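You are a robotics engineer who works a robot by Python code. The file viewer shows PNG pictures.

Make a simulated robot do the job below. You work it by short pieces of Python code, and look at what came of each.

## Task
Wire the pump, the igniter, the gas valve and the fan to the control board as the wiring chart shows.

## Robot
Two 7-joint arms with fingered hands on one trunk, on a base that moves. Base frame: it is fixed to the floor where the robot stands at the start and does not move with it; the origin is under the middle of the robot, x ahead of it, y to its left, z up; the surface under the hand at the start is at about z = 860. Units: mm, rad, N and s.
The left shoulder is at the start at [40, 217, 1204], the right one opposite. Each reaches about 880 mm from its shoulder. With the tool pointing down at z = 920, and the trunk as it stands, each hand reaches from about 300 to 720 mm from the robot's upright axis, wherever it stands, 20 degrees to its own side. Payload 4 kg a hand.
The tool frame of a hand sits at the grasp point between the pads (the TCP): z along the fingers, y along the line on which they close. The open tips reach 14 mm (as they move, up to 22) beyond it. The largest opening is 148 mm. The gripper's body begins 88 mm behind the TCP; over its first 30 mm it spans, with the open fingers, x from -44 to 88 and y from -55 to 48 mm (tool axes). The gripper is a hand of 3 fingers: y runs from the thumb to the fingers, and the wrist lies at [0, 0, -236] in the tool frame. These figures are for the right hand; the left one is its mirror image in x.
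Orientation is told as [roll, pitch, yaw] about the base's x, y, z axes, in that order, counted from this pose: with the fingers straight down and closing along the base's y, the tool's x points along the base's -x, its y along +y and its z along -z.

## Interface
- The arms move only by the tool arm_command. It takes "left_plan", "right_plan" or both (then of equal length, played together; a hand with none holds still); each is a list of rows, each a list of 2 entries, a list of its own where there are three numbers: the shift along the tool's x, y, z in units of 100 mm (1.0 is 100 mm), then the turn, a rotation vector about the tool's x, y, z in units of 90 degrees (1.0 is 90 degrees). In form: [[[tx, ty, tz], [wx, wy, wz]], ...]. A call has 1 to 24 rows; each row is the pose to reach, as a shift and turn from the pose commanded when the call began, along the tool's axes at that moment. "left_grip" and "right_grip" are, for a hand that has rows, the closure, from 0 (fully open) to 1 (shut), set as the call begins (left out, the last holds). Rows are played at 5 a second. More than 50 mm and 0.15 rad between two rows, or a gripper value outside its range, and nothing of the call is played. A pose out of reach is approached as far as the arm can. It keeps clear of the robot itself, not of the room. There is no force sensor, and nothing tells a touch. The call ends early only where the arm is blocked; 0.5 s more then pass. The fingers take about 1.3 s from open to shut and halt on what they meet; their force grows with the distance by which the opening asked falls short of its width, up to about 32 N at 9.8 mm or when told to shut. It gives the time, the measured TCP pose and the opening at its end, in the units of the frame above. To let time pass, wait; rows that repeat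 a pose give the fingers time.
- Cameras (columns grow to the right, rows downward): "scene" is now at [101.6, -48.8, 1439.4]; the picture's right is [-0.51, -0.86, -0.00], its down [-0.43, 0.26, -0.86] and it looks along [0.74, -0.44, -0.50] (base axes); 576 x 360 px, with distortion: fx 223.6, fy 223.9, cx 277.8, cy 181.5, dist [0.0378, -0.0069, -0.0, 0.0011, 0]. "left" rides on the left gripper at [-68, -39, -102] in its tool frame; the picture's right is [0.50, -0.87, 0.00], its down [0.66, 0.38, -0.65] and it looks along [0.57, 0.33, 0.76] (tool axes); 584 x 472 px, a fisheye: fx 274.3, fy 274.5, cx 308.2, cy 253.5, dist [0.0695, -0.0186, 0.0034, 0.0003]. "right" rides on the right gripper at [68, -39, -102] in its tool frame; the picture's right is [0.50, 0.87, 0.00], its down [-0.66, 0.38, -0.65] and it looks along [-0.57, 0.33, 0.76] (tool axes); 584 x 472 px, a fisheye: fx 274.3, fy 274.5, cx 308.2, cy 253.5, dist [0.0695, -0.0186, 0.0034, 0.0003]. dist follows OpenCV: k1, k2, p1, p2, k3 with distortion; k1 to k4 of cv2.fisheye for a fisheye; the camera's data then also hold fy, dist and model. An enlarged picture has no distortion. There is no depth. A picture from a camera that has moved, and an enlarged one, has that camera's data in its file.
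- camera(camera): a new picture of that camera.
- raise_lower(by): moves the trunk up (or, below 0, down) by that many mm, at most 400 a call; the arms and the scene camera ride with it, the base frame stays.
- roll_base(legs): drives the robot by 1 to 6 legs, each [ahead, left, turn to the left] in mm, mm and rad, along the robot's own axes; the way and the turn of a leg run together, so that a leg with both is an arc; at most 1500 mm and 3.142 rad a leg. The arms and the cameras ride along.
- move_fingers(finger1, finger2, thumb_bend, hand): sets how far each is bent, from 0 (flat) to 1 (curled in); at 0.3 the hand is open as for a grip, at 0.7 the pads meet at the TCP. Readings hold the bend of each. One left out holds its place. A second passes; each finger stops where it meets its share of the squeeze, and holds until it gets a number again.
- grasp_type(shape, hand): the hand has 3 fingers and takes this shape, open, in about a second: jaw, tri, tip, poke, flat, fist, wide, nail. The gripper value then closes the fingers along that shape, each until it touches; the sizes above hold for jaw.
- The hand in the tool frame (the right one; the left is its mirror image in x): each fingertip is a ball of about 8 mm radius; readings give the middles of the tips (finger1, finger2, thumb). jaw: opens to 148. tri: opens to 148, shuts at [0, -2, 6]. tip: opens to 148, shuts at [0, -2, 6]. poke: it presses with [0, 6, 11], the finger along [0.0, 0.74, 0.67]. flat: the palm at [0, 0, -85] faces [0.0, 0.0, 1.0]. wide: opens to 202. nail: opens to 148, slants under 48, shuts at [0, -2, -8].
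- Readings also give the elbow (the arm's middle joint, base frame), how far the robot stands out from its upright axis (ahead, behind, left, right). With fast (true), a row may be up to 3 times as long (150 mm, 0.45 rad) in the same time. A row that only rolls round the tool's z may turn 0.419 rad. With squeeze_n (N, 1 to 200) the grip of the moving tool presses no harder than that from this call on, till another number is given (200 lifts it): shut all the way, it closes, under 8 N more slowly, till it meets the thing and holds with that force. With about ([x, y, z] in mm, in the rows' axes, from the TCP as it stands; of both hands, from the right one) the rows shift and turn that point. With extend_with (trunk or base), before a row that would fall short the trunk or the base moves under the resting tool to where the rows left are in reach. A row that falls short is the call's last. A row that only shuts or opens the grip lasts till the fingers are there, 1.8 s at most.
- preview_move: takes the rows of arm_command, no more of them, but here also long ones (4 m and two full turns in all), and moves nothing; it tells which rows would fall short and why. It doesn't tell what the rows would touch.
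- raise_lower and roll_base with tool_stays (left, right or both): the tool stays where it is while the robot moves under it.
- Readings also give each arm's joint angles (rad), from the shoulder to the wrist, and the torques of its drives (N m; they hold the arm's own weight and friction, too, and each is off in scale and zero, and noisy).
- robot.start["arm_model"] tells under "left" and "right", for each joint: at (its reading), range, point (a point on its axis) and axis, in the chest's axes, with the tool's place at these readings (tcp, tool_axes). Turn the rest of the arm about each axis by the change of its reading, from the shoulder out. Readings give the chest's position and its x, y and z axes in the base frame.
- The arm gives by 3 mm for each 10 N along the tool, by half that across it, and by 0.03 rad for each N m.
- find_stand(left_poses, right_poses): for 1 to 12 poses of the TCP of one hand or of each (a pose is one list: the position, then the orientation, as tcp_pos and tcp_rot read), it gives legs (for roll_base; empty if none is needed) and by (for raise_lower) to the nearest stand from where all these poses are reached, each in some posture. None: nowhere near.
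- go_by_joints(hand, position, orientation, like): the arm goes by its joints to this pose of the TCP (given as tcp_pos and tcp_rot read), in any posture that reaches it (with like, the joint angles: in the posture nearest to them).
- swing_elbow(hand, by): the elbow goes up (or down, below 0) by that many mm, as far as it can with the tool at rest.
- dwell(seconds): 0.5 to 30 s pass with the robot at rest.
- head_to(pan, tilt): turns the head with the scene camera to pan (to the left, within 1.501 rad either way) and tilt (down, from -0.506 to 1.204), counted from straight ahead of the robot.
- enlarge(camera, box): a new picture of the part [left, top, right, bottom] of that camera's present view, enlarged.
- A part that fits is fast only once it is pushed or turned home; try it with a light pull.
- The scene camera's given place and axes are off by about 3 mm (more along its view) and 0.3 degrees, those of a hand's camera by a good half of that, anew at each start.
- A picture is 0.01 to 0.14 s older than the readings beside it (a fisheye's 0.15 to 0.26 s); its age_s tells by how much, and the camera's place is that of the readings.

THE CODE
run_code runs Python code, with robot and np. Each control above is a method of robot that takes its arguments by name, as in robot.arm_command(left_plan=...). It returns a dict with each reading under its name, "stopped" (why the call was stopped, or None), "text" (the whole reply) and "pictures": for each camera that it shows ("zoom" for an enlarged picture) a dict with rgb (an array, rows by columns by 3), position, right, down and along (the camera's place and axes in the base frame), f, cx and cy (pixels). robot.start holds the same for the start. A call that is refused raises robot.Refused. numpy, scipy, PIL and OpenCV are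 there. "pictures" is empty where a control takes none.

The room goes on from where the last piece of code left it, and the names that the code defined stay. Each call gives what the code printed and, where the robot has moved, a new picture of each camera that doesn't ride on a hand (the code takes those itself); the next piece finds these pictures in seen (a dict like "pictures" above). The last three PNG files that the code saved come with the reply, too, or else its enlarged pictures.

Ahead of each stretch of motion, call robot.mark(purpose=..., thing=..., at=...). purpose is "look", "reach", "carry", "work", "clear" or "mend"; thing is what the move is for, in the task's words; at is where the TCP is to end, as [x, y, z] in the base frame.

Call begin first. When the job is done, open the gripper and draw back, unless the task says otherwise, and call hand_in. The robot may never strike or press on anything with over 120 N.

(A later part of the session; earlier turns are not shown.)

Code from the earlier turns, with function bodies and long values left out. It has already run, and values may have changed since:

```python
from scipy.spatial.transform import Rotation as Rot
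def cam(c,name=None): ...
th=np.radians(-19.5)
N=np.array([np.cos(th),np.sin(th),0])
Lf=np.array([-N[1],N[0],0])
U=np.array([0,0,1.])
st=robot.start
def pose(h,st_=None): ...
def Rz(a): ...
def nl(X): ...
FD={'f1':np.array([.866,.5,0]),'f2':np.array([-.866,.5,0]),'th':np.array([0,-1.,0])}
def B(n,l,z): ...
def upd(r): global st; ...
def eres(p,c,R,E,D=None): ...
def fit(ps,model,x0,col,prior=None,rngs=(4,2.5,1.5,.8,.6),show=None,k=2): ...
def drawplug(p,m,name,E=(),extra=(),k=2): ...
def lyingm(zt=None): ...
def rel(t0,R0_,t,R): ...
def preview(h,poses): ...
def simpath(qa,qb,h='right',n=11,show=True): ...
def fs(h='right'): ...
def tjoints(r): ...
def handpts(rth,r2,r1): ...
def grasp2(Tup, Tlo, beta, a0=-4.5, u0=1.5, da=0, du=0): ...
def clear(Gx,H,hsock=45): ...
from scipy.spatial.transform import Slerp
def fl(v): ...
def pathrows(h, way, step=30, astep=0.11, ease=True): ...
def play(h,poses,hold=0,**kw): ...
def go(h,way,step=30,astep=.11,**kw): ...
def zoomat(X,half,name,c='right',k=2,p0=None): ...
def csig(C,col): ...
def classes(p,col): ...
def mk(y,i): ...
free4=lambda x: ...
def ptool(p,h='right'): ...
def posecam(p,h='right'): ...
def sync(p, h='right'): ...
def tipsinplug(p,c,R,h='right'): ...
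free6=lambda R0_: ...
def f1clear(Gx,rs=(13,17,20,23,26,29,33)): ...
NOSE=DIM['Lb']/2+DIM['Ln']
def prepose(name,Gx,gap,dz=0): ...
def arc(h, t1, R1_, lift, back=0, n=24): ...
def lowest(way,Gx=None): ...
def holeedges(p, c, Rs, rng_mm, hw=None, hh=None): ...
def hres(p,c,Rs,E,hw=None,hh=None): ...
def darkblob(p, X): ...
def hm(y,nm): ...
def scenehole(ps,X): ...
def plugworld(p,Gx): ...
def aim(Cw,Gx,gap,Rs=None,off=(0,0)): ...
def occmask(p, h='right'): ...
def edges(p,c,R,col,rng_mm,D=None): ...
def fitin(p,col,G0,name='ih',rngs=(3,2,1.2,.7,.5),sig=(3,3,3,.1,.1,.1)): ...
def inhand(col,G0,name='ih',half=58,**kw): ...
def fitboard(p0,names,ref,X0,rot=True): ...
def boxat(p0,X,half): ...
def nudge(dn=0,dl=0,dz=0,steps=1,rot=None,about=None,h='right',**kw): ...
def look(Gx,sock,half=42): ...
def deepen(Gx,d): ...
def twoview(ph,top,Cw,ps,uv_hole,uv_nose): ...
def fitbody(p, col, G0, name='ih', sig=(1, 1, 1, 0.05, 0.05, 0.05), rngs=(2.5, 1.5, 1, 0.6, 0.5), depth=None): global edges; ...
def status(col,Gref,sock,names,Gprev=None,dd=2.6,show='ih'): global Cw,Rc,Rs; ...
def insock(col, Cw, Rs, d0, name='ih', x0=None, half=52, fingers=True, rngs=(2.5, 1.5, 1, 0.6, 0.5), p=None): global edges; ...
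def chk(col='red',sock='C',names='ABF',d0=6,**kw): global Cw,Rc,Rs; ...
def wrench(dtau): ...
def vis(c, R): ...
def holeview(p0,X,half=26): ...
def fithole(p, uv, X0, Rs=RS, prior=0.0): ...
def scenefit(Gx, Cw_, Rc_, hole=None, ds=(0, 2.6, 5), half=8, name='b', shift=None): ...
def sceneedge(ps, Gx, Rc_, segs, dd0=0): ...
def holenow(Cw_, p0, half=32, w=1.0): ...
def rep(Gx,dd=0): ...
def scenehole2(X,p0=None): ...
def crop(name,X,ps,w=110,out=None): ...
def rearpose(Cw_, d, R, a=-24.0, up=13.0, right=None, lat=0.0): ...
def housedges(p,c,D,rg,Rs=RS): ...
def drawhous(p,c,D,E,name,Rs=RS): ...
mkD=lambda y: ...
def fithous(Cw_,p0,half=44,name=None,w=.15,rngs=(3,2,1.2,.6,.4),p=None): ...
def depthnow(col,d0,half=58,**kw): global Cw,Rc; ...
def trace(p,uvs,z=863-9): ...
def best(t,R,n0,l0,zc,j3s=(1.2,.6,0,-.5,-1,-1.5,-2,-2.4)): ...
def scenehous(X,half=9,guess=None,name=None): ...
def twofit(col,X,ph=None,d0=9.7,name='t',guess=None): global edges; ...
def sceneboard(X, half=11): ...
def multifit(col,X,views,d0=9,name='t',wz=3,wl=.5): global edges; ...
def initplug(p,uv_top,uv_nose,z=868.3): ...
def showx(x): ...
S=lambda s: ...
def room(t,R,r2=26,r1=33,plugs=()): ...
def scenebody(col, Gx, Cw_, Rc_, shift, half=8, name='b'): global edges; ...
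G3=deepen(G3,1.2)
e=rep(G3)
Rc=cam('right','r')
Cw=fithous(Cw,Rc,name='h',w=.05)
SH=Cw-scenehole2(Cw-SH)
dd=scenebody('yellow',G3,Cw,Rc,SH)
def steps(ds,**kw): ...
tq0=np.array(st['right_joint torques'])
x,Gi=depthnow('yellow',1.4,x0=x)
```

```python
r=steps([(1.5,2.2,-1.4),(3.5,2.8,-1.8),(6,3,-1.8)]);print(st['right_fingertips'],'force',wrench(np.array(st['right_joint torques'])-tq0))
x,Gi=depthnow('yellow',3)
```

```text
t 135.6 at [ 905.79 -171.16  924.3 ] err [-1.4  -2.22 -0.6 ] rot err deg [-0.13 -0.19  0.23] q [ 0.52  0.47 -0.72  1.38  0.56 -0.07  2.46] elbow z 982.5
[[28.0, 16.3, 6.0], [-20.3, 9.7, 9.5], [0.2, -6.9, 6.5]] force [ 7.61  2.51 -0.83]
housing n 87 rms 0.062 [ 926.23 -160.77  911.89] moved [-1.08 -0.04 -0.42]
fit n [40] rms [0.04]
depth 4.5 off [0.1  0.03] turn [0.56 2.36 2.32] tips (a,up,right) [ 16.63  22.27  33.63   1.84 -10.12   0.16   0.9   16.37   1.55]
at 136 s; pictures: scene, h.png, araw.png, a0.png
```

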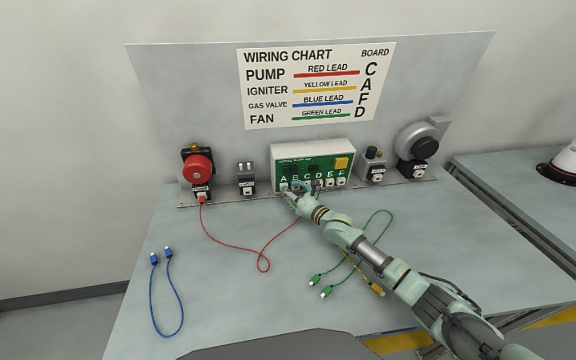

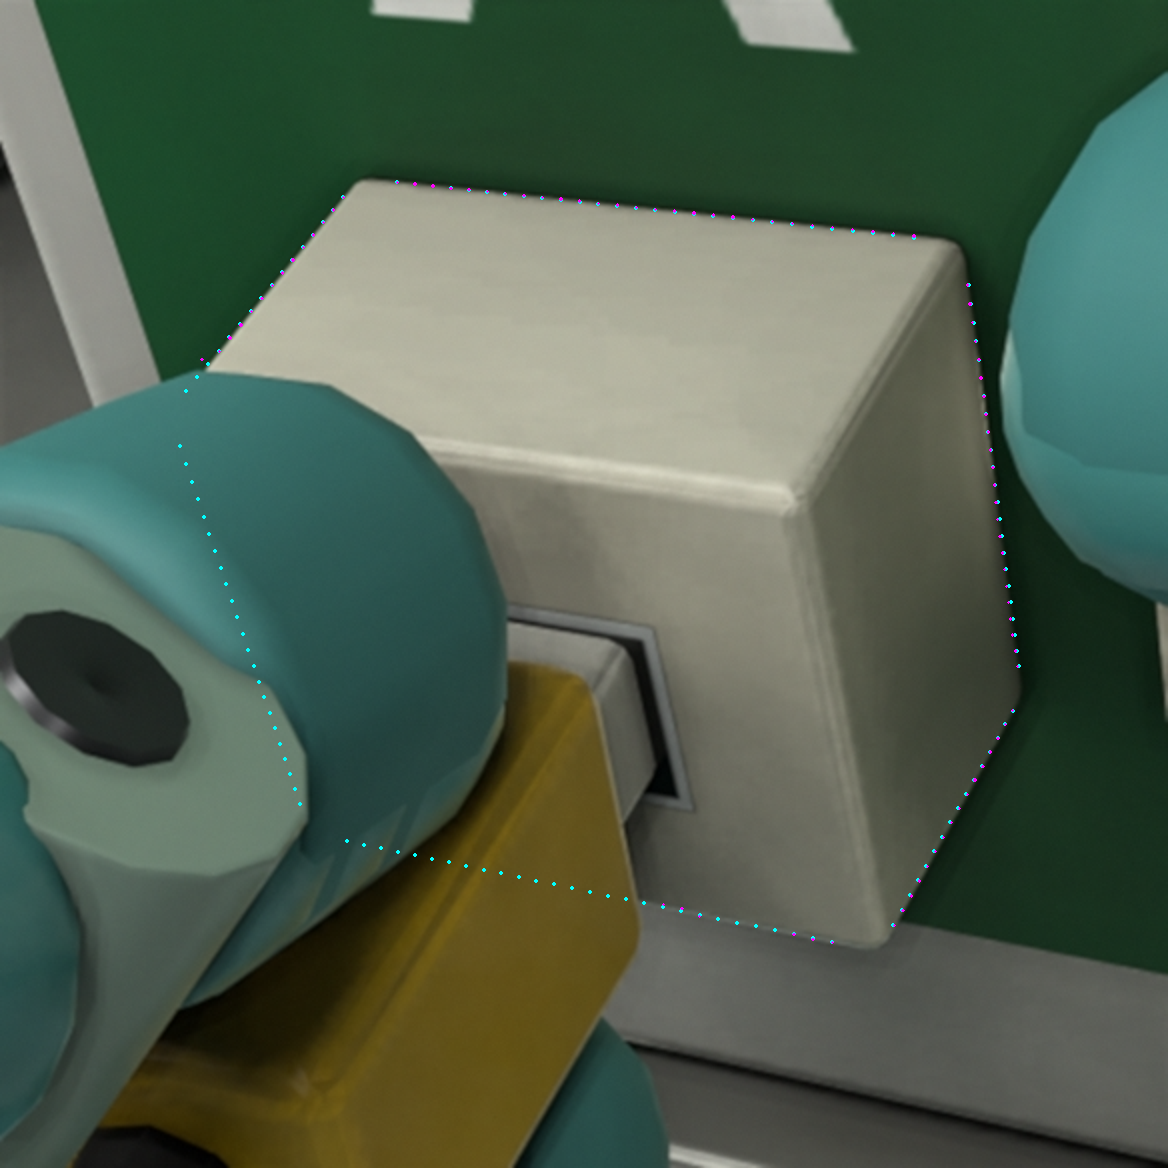

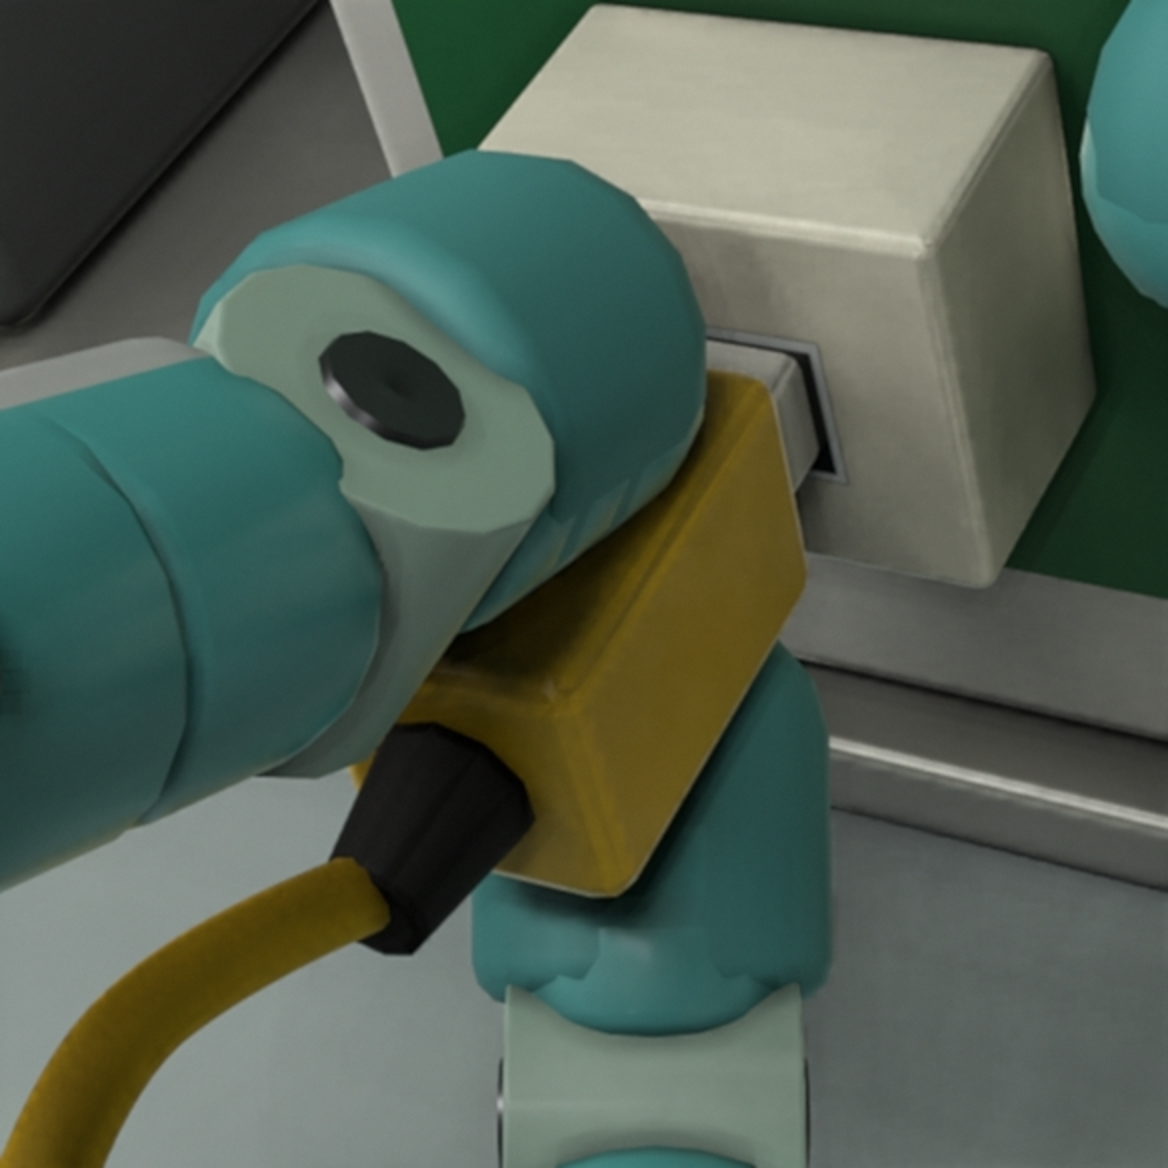

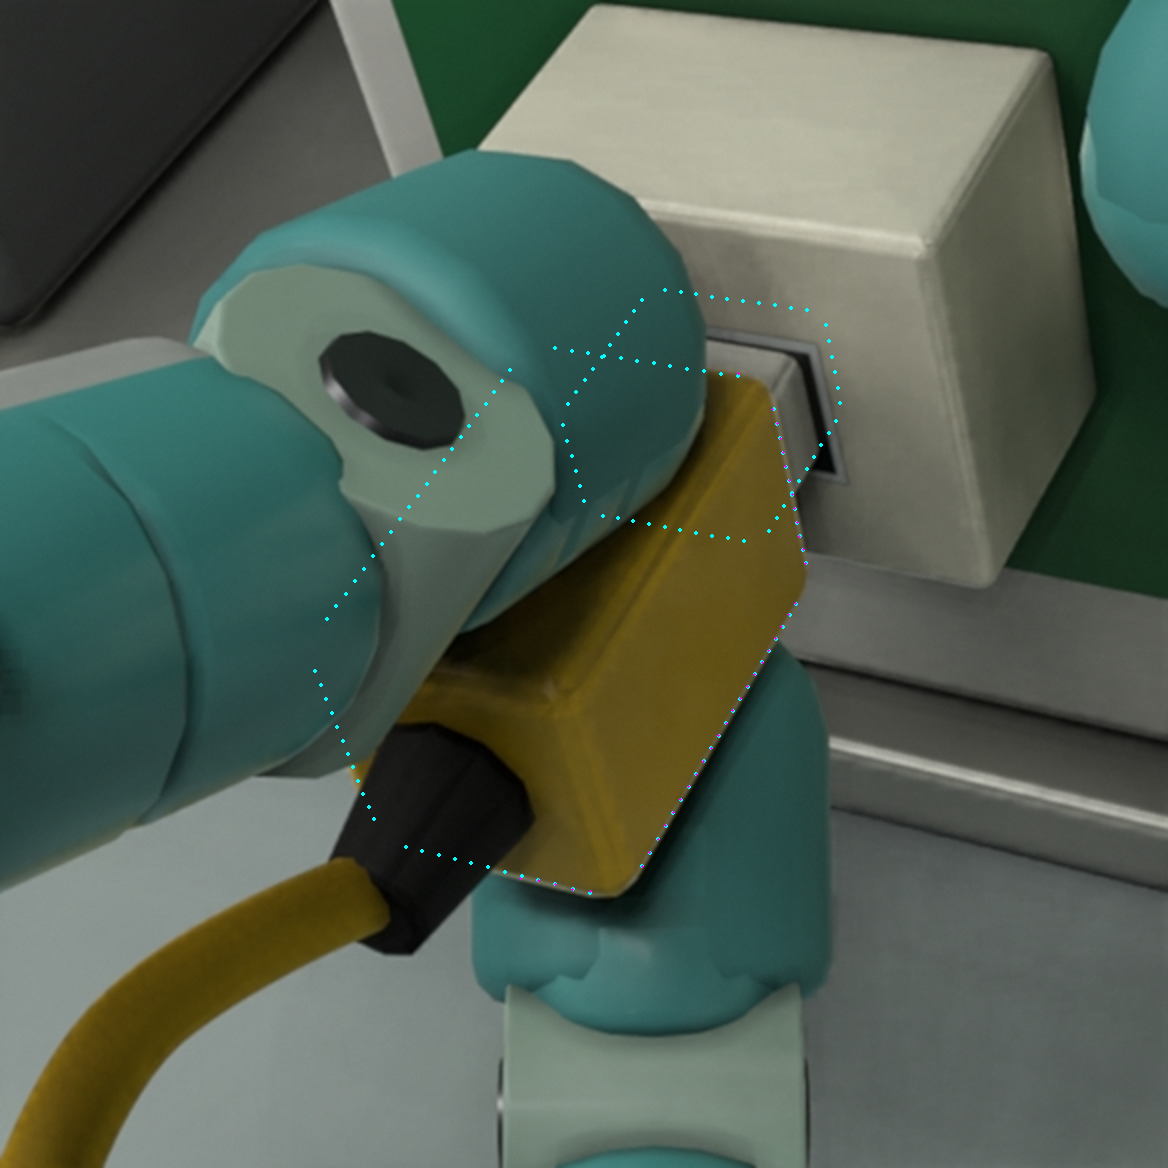

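```python
r=upd(robot.move_fingers(finger2=0.565,hand='right'));print(st['right_bend'],st['right_fingertips'],'force',wrench(np.array(st['right_joint torques'])-tq0))
x,Gi=depthnow('yellow',4.5,x0=x);sync(Rc);t,R=pose('right')
for rv in((0,0,0),(0,6,0),(-4,6,0),(-4,6,4),(0,9,4)):
    R2=Rot.from_rotvec(Rz(th)@np.radians(rv)).as_matrix()@R;print(rv);room(*rearpose(Cw,4.5,R2,a=-25),r2=33,plugs=(-250,));room(*rearpose(Cw,14,R2,a=-25),r2=15,plugs=(-250,))
```

```text
[0.57, 0.56, 0.7] [[27.8, 15.2, 6.1], [-28.9, 15.5, 9.7], [-0.3, -4.8, 6.2]] force [ 1.99  1.23 -2.25]
housing n 85 rms 0.072 [ 925.7  -159.71  911.74] moved [-0.53  1.05 -0.15]
fit n [42] rms [0.06]
depth 3.5 off [-0.46  0.05] turn [ 0.12 -4.22  5.99] tips (a,up,right) [ 20.94  23.48  31.56   3.05 -17.47  -3.54   6.9   17.32   0.67]
(0, 0, 0)
thumb - finger (n,l,z) [-0.38  0.38 21.1 ] thumb right -0.2
{'bench': (1.2, 'f2'), 'face': (30.6, 'f1'), 'housings': (17.3, 'f1'), 'plug-250': (17.4, 'f1')}
thumb - finger (n,l,z) [-0.38  0.38 21.1 ] thumb right -0.2
{'bench': (9.6, 'f2'), 'face': (21.1, 'f1'), 'housings': (8.3, 'f1'), 'plug-250': (16.2, 'f1')}
(0, 6, 0)
thumb - finger (n,l,z) [ 1.83  0.38 21.02] thumb right -0.2
{'bench': (7.0, 'f2'), 'face': (30.1, 'f1'), 'housings': (16.4, 'f1'), 'plug-250': (18.6, 'f1')}
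thumb - finger (n,l,z) [ 1.83  0.38 21.02] thumb right -0.2
{'bench': (14.9, 'f2'), 'face': (20.6, 'f1'), 'housings': (7.1, 'f1'), 'plug-250': (18.4, 'f1')}
(-4, 6, 0)
thumb - finger (n,l,z) [ 1.83  1.85 20.94] thumb right -1.1
{'bench': (8.5, 'f2'), 'face': (30.0, 'f1'), 'housings': (16.8, 'f1'), 'plug-250': (24.1, 'f1')}
thumb - finger (n,l,z) [ 1.83  1.85 20.94] thumb right -1.1
{'bench': (16.5, 'f2'), 'face': (20.5, 'f1'), 'housings': (7.7, 'f1'), 'plug-250': (24.0, 'f1')}
(-4, 6, 4)
thumb - finger (n,l,z) [ 1.75  1.9  20.95] thumb right -1.2
{'bench': (8.5, 'f2'), 'face': (27.9, 'f1'), 'housings': (14.8, 'f1'), 'plug-250': (23.4, 'f1')}
thumb - finger (n,l,z) [ 1.75  1.9  20.95] thumb right -1.2
{'bench': (16.5, 'f2'), 'face': (18.4, 'f1'), 'housings': (5.8, 'f1'), 'plug-250': (22.5, 'f1')}
(0, 9, 4)
thumb - finger (n,l,z) [ 2.9   0.47 20.9 ] thumb right -0.3
{'bench': (9.9, 'f2'), 'face': (27.9, 'f1'), 'housings': (14.0, 'f1'), 'plug-250': (18.5, 'f1')}
thumb - finger (n,l,z) [ 2.9   0.47 20.9 ] thumb right -0.3
{'bench': (17.7, 'f2'), 'face': (18.4, 'f1'), 'housings': (4.7, 'f1'), 'plug-250': (17.9, 'f1')}
at 137 s; pictures: scene, h.png, araw.png, a0.png
```

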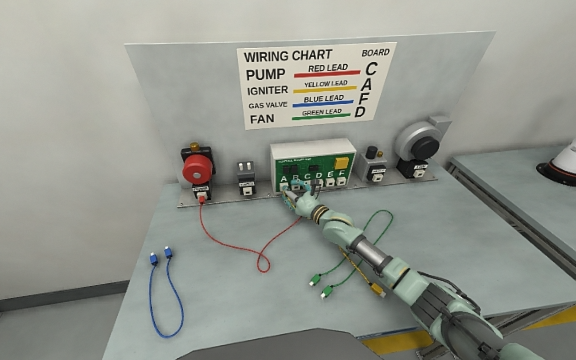

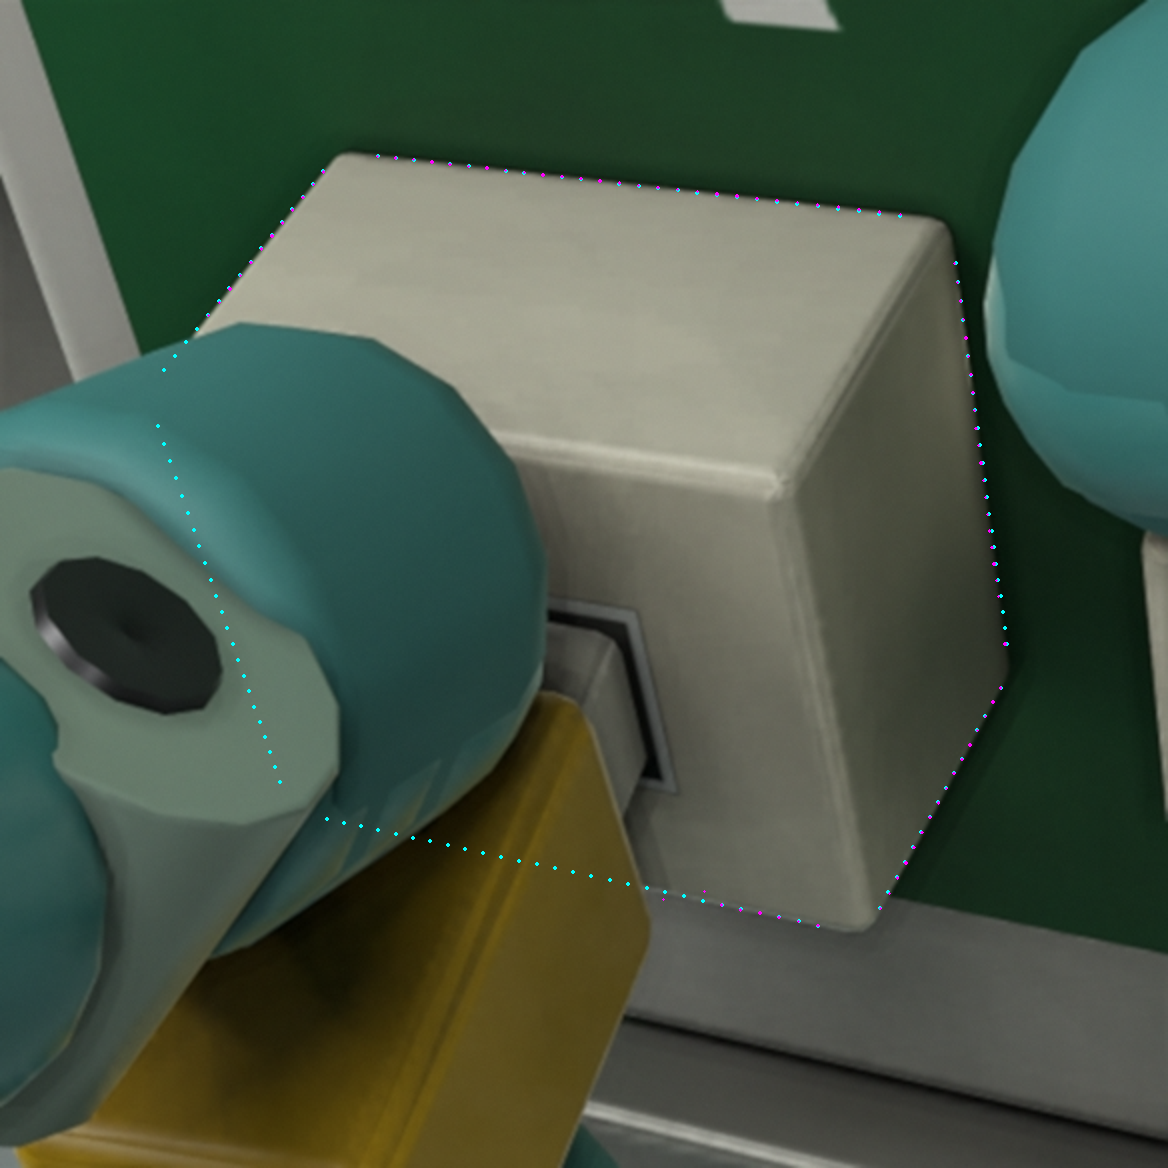

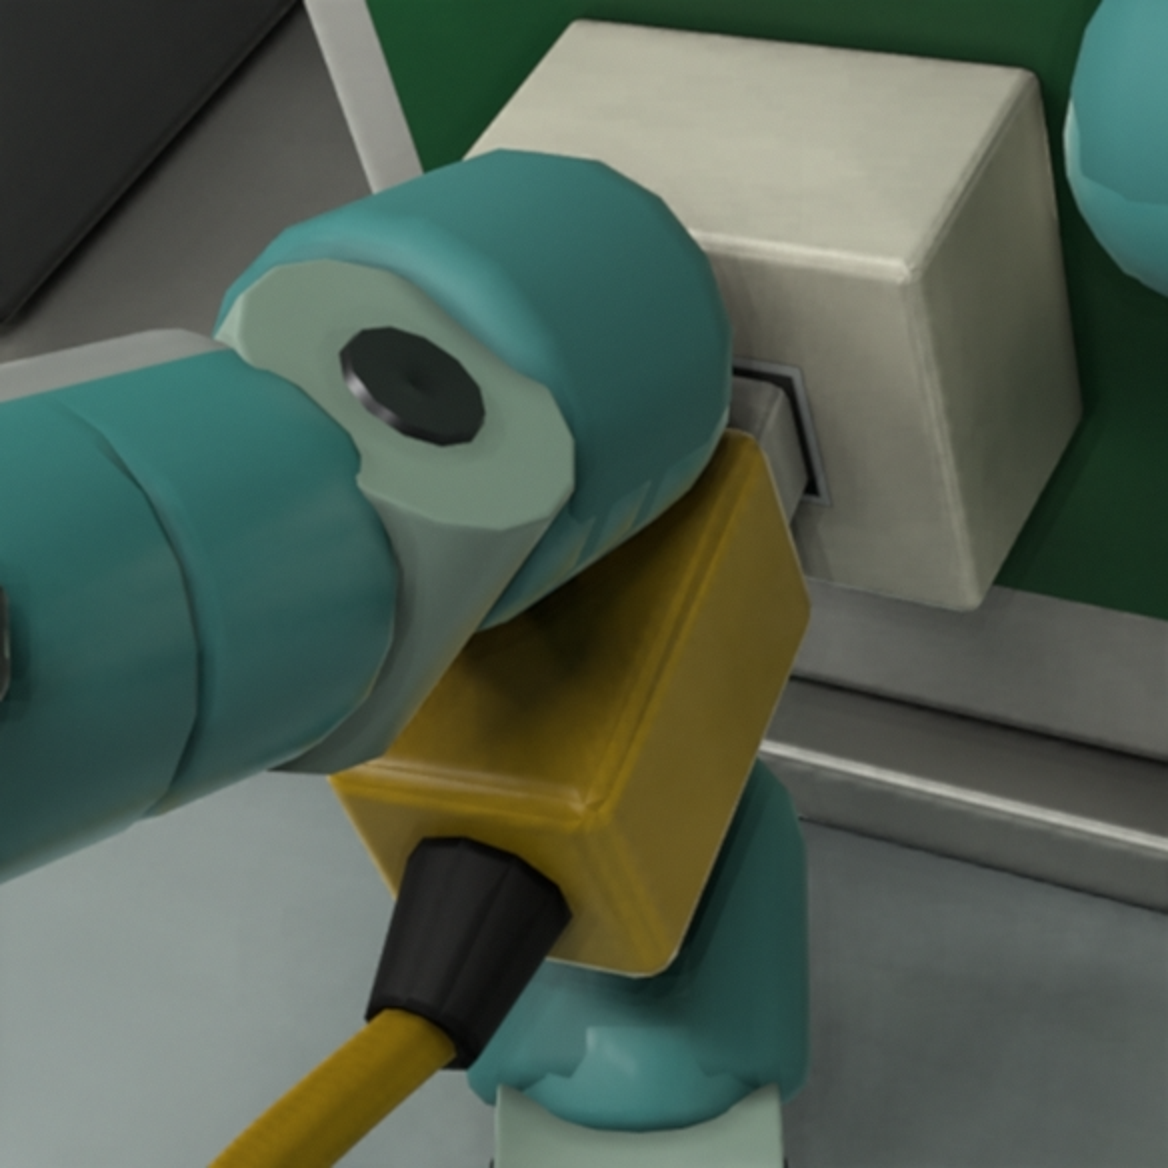

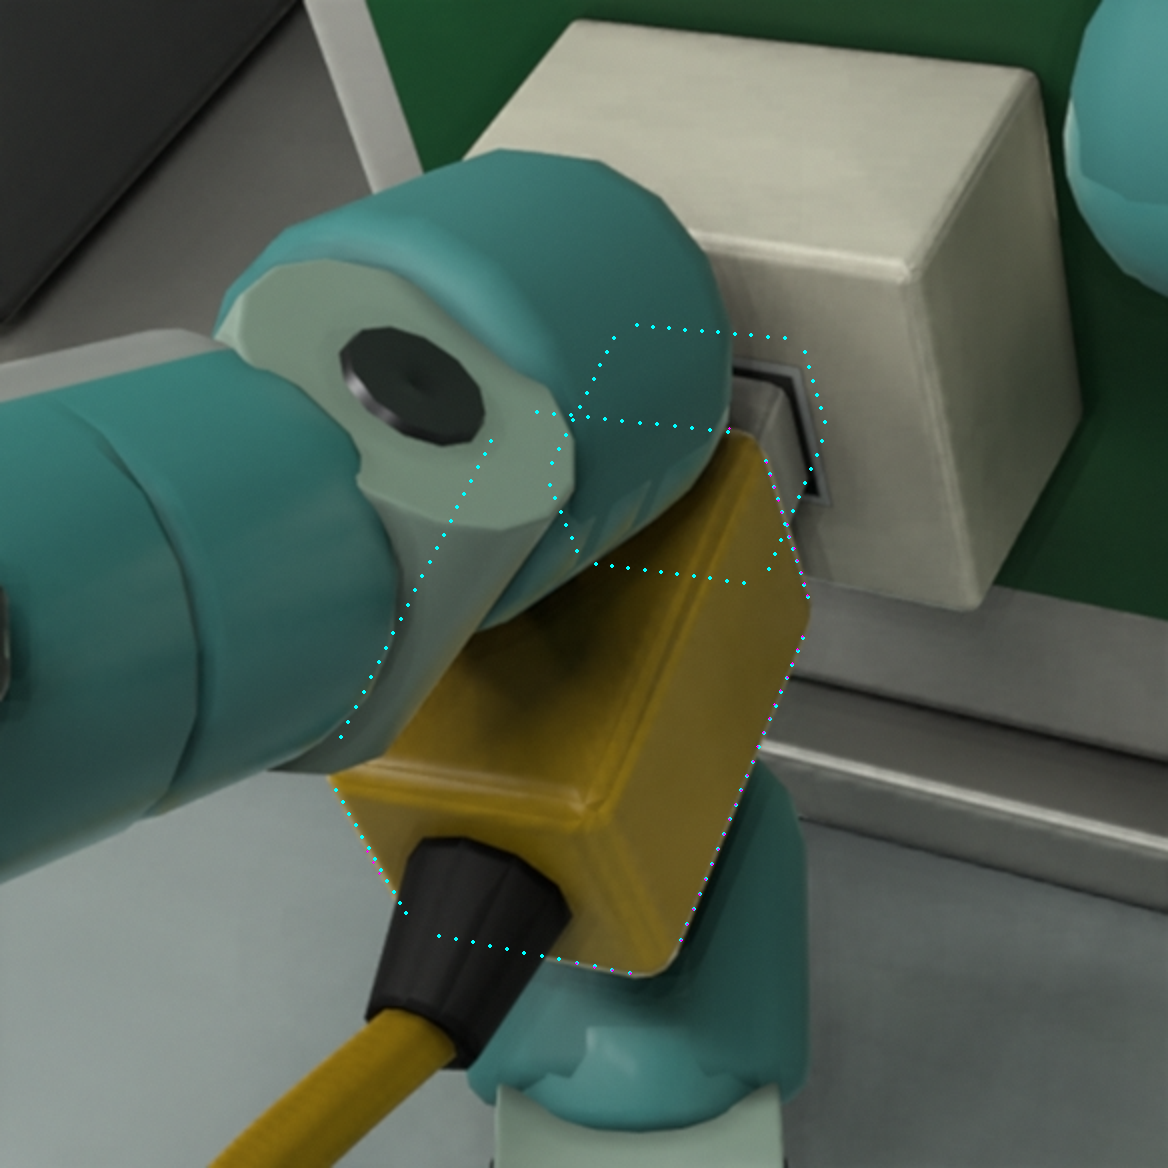

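```python
def rearpose(Cw_,d,R,a=-25.,up=12.6,lat=0.):
    Tt=np.array([0,-5.6,6.2]);T2=FD['f2']*12+[0,0,7.5];v=nl(R@(Tt-T2));right=-v[1]/v[2]*9
    X=Cw_+N*(d-NOSE+a)+U*up-Lf*(right-lat);return X-R@Tt,R
def toRear(d,rv,lat,up=12.4,a=-26.5):
    t,R=pose('right');R2=Rot.from_rotvec(Rz(th)@np.radians(rv)).as_matrix()@R;t1,_=rearpose(Cw,d,R2,a=a,up=up,lat=lat);d_=nl(t1-t);print('to rear',d_)
    sl=Slerp([0,1],Rot.from_matrix([R,R2]));S=lambda s:sl(s).as_matrix()
    way=[(t+B(d_[0]*.2,0,.8),S(.15)),(t+B(d_[0]*.5,d_[1]*.3,.8),S(.5)),(t+B(d_[0]*.78,d_[1]*.7,d_[2]*.15),S(.85)),(t+B(d_[0]*.95,d_[1],d_[2]*.7),R2),(t1,R2)]
    return play('right',way)
robot.mark(purpose='work',thing='yellow plug in socket A: tips behind it to press it home',at=fl(pose('right')[0]-N*32))
r=toRear(3.5,(-3,8,0),-2.5);print(st['right_fingertips'])
x,Gi=depthnow('yellow',3.5,x0=x,half=62)
```

```text
to rear [-32.57   0.77  -3.87]
t 138.1 at [ 876.09 -167.88  921.7 ] err [ 0.17 -0.06 -0.12] rot err deg [-0.06  0.13 -0.01] q [ 0.45  0.49 -0.62  1.58  0.62 -0.41  2.57] elbow z 971.6
[[27.5, 16.3, 7.1], [-29.7, 16.8, 5.9], [0.7, -4.4, 5.0]]
housing n 87 rms 0.029 [ 925.72 -161.2   911.68] moved [ 0.02 -1.48 -0.05]
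fit n [67] rms [0.07]
depth 2.8 off [-0.57  0.24] turn [-1.66 -8.17  6.23] tips (a,up,right) [ -8.01  19.65  27.04 -38.54 -15.57  -6.13 -24.32  18.49  -2.69]
at 138 s; pictures: scene, h.png, araw.png, a0.png
```

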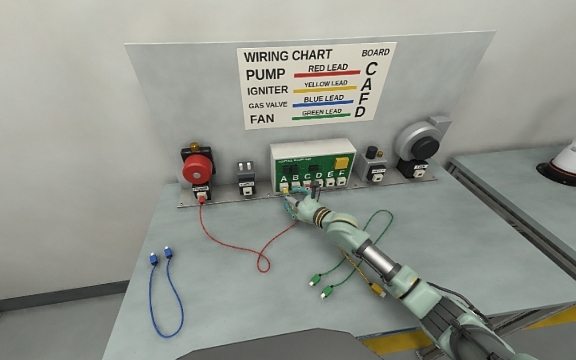

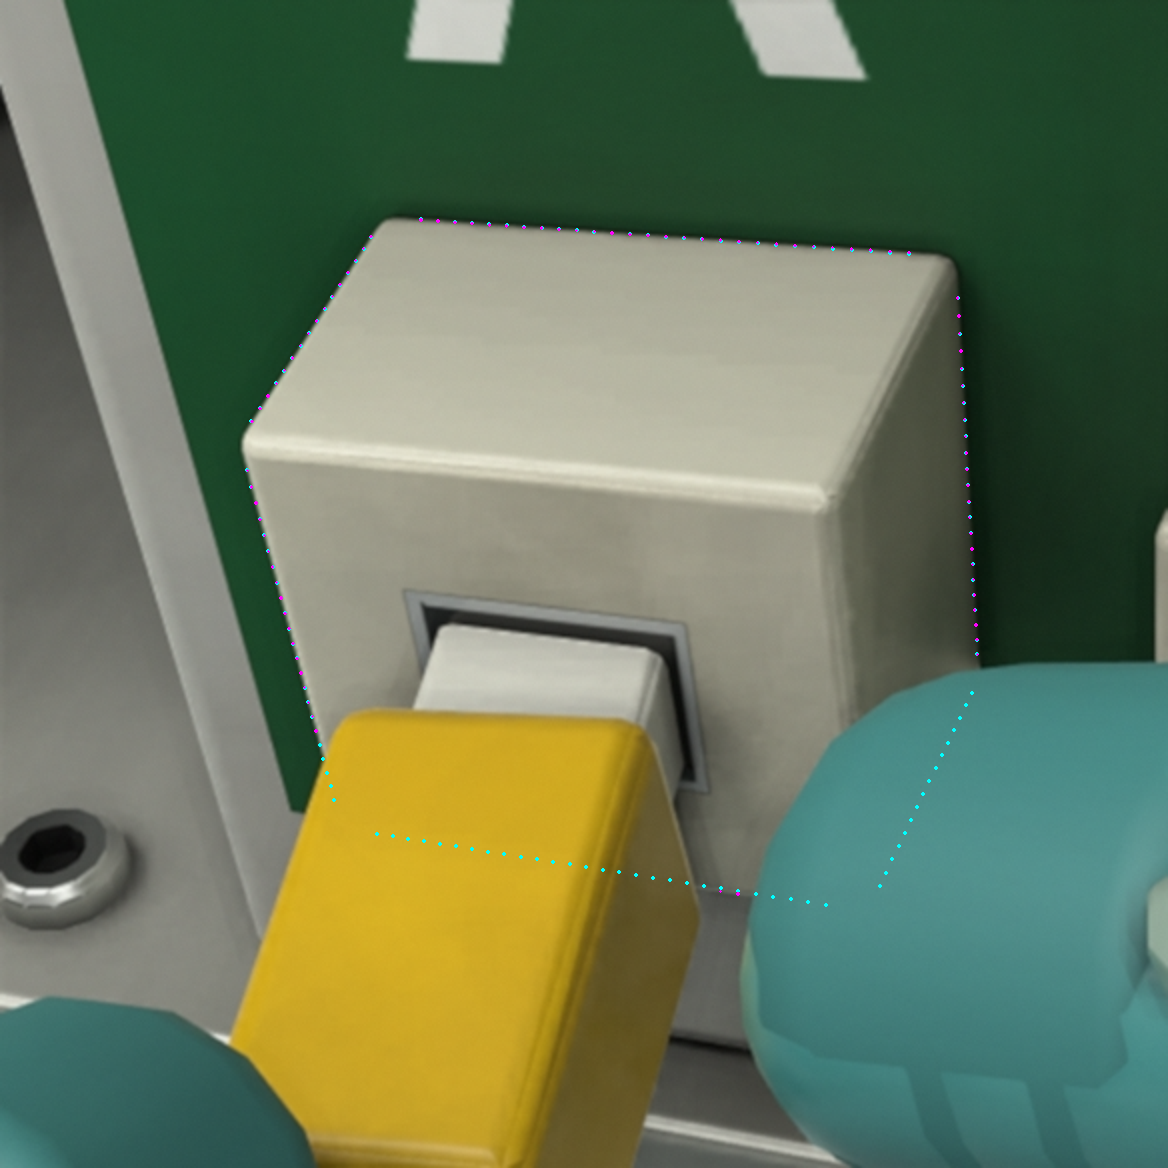

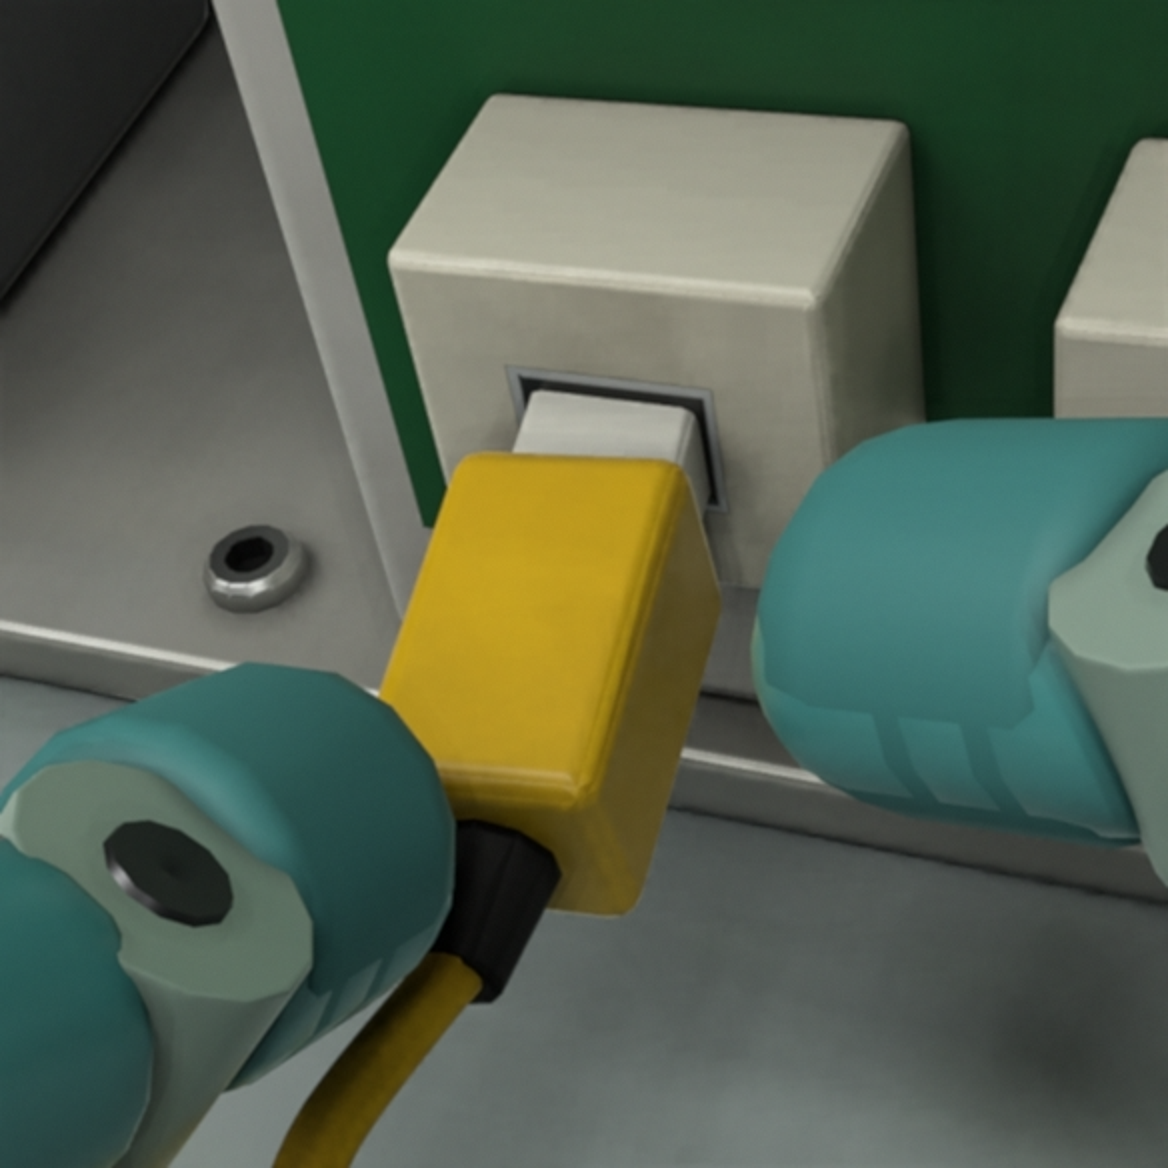

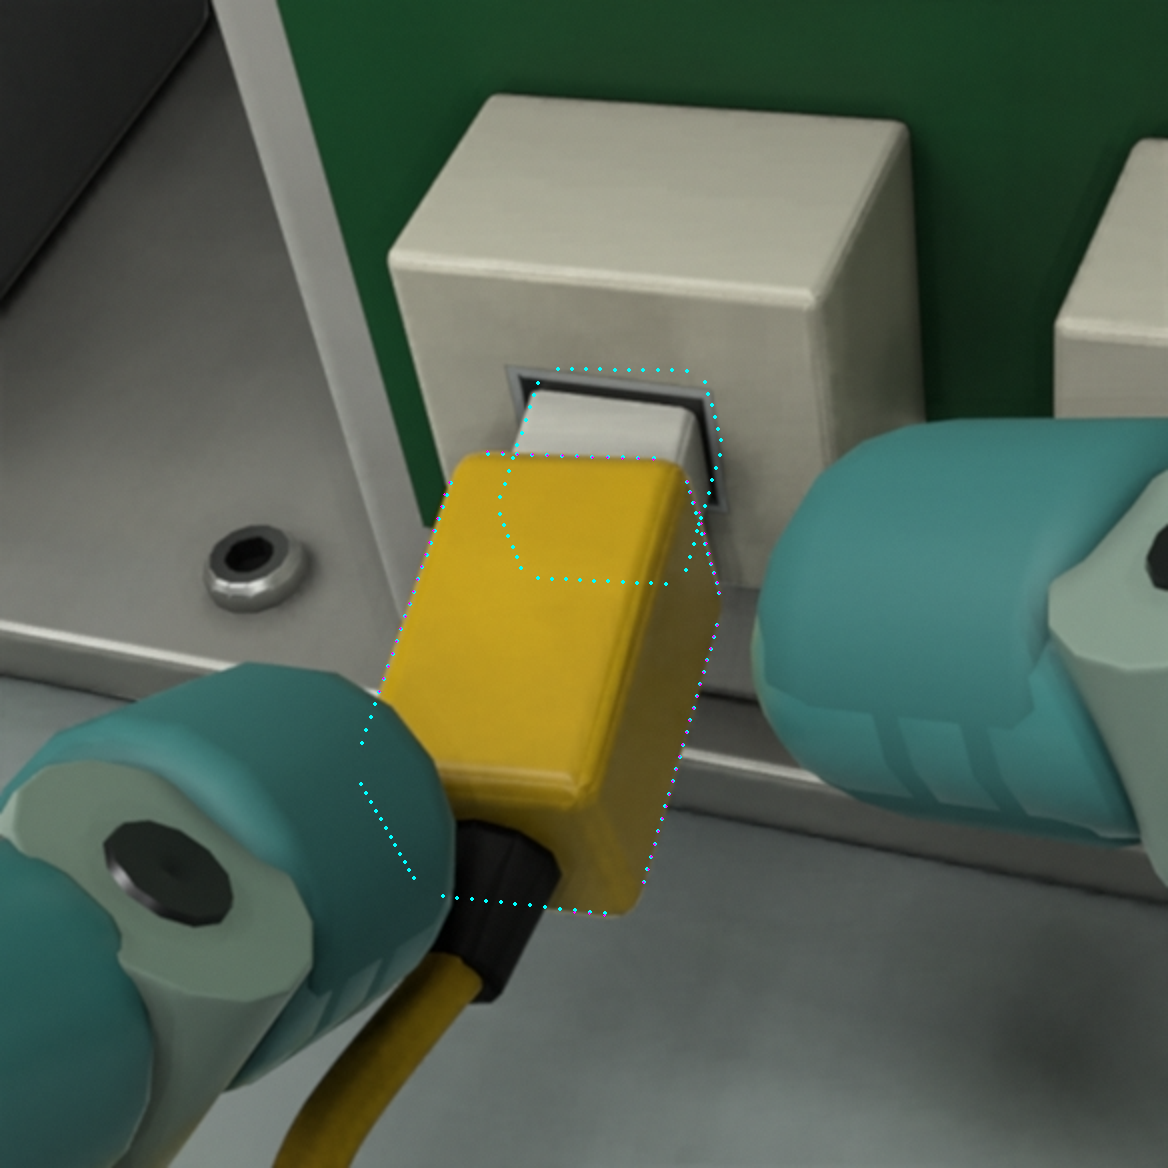

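```python
r=steps([(3,-2.6,-.8)])
r=upd(robot.move_fingers(finger2=0.685,hand='right'));print(st['right_bend'],st['right_fingertips']);tq0=np.array(st['right_joint torques'])
x[4]*=.4
x,Gi=depthnow('yellow',3,x0=x,half=62)
```

```text
t 138.7 at [ 877.98 -170.51  920.3 ] err [-1.12 -0.02 -0.6 ] rot err deg [0. 0. 0.] q [ 0.46  0.5  -0.63  1.57  0.62 -0.39  2.56] elbow z 974.2
[0.57, 0.67, 0.7] [[27.5, 16.3, 7.1], [-12.5, 5.8, 7.1], [0.9, -4.6, 6.1]]
housing n 90 rms 0.059 [ 927.42 -159.04  911.34] moved [ 1.7   2.16 -0.34]
fit n [69] rms [0.06]
depth 3.0 off [-0.61  0.64] turn [-1.97 -1.5   6.74] tips (a,up,right) [ -8.83  14.89  29.32 -27.41  -4.65  -2.04 -23.55  11.86  -1.  ]
at 140 s; pictures: scene, h.png, araw.png, a0.png
```

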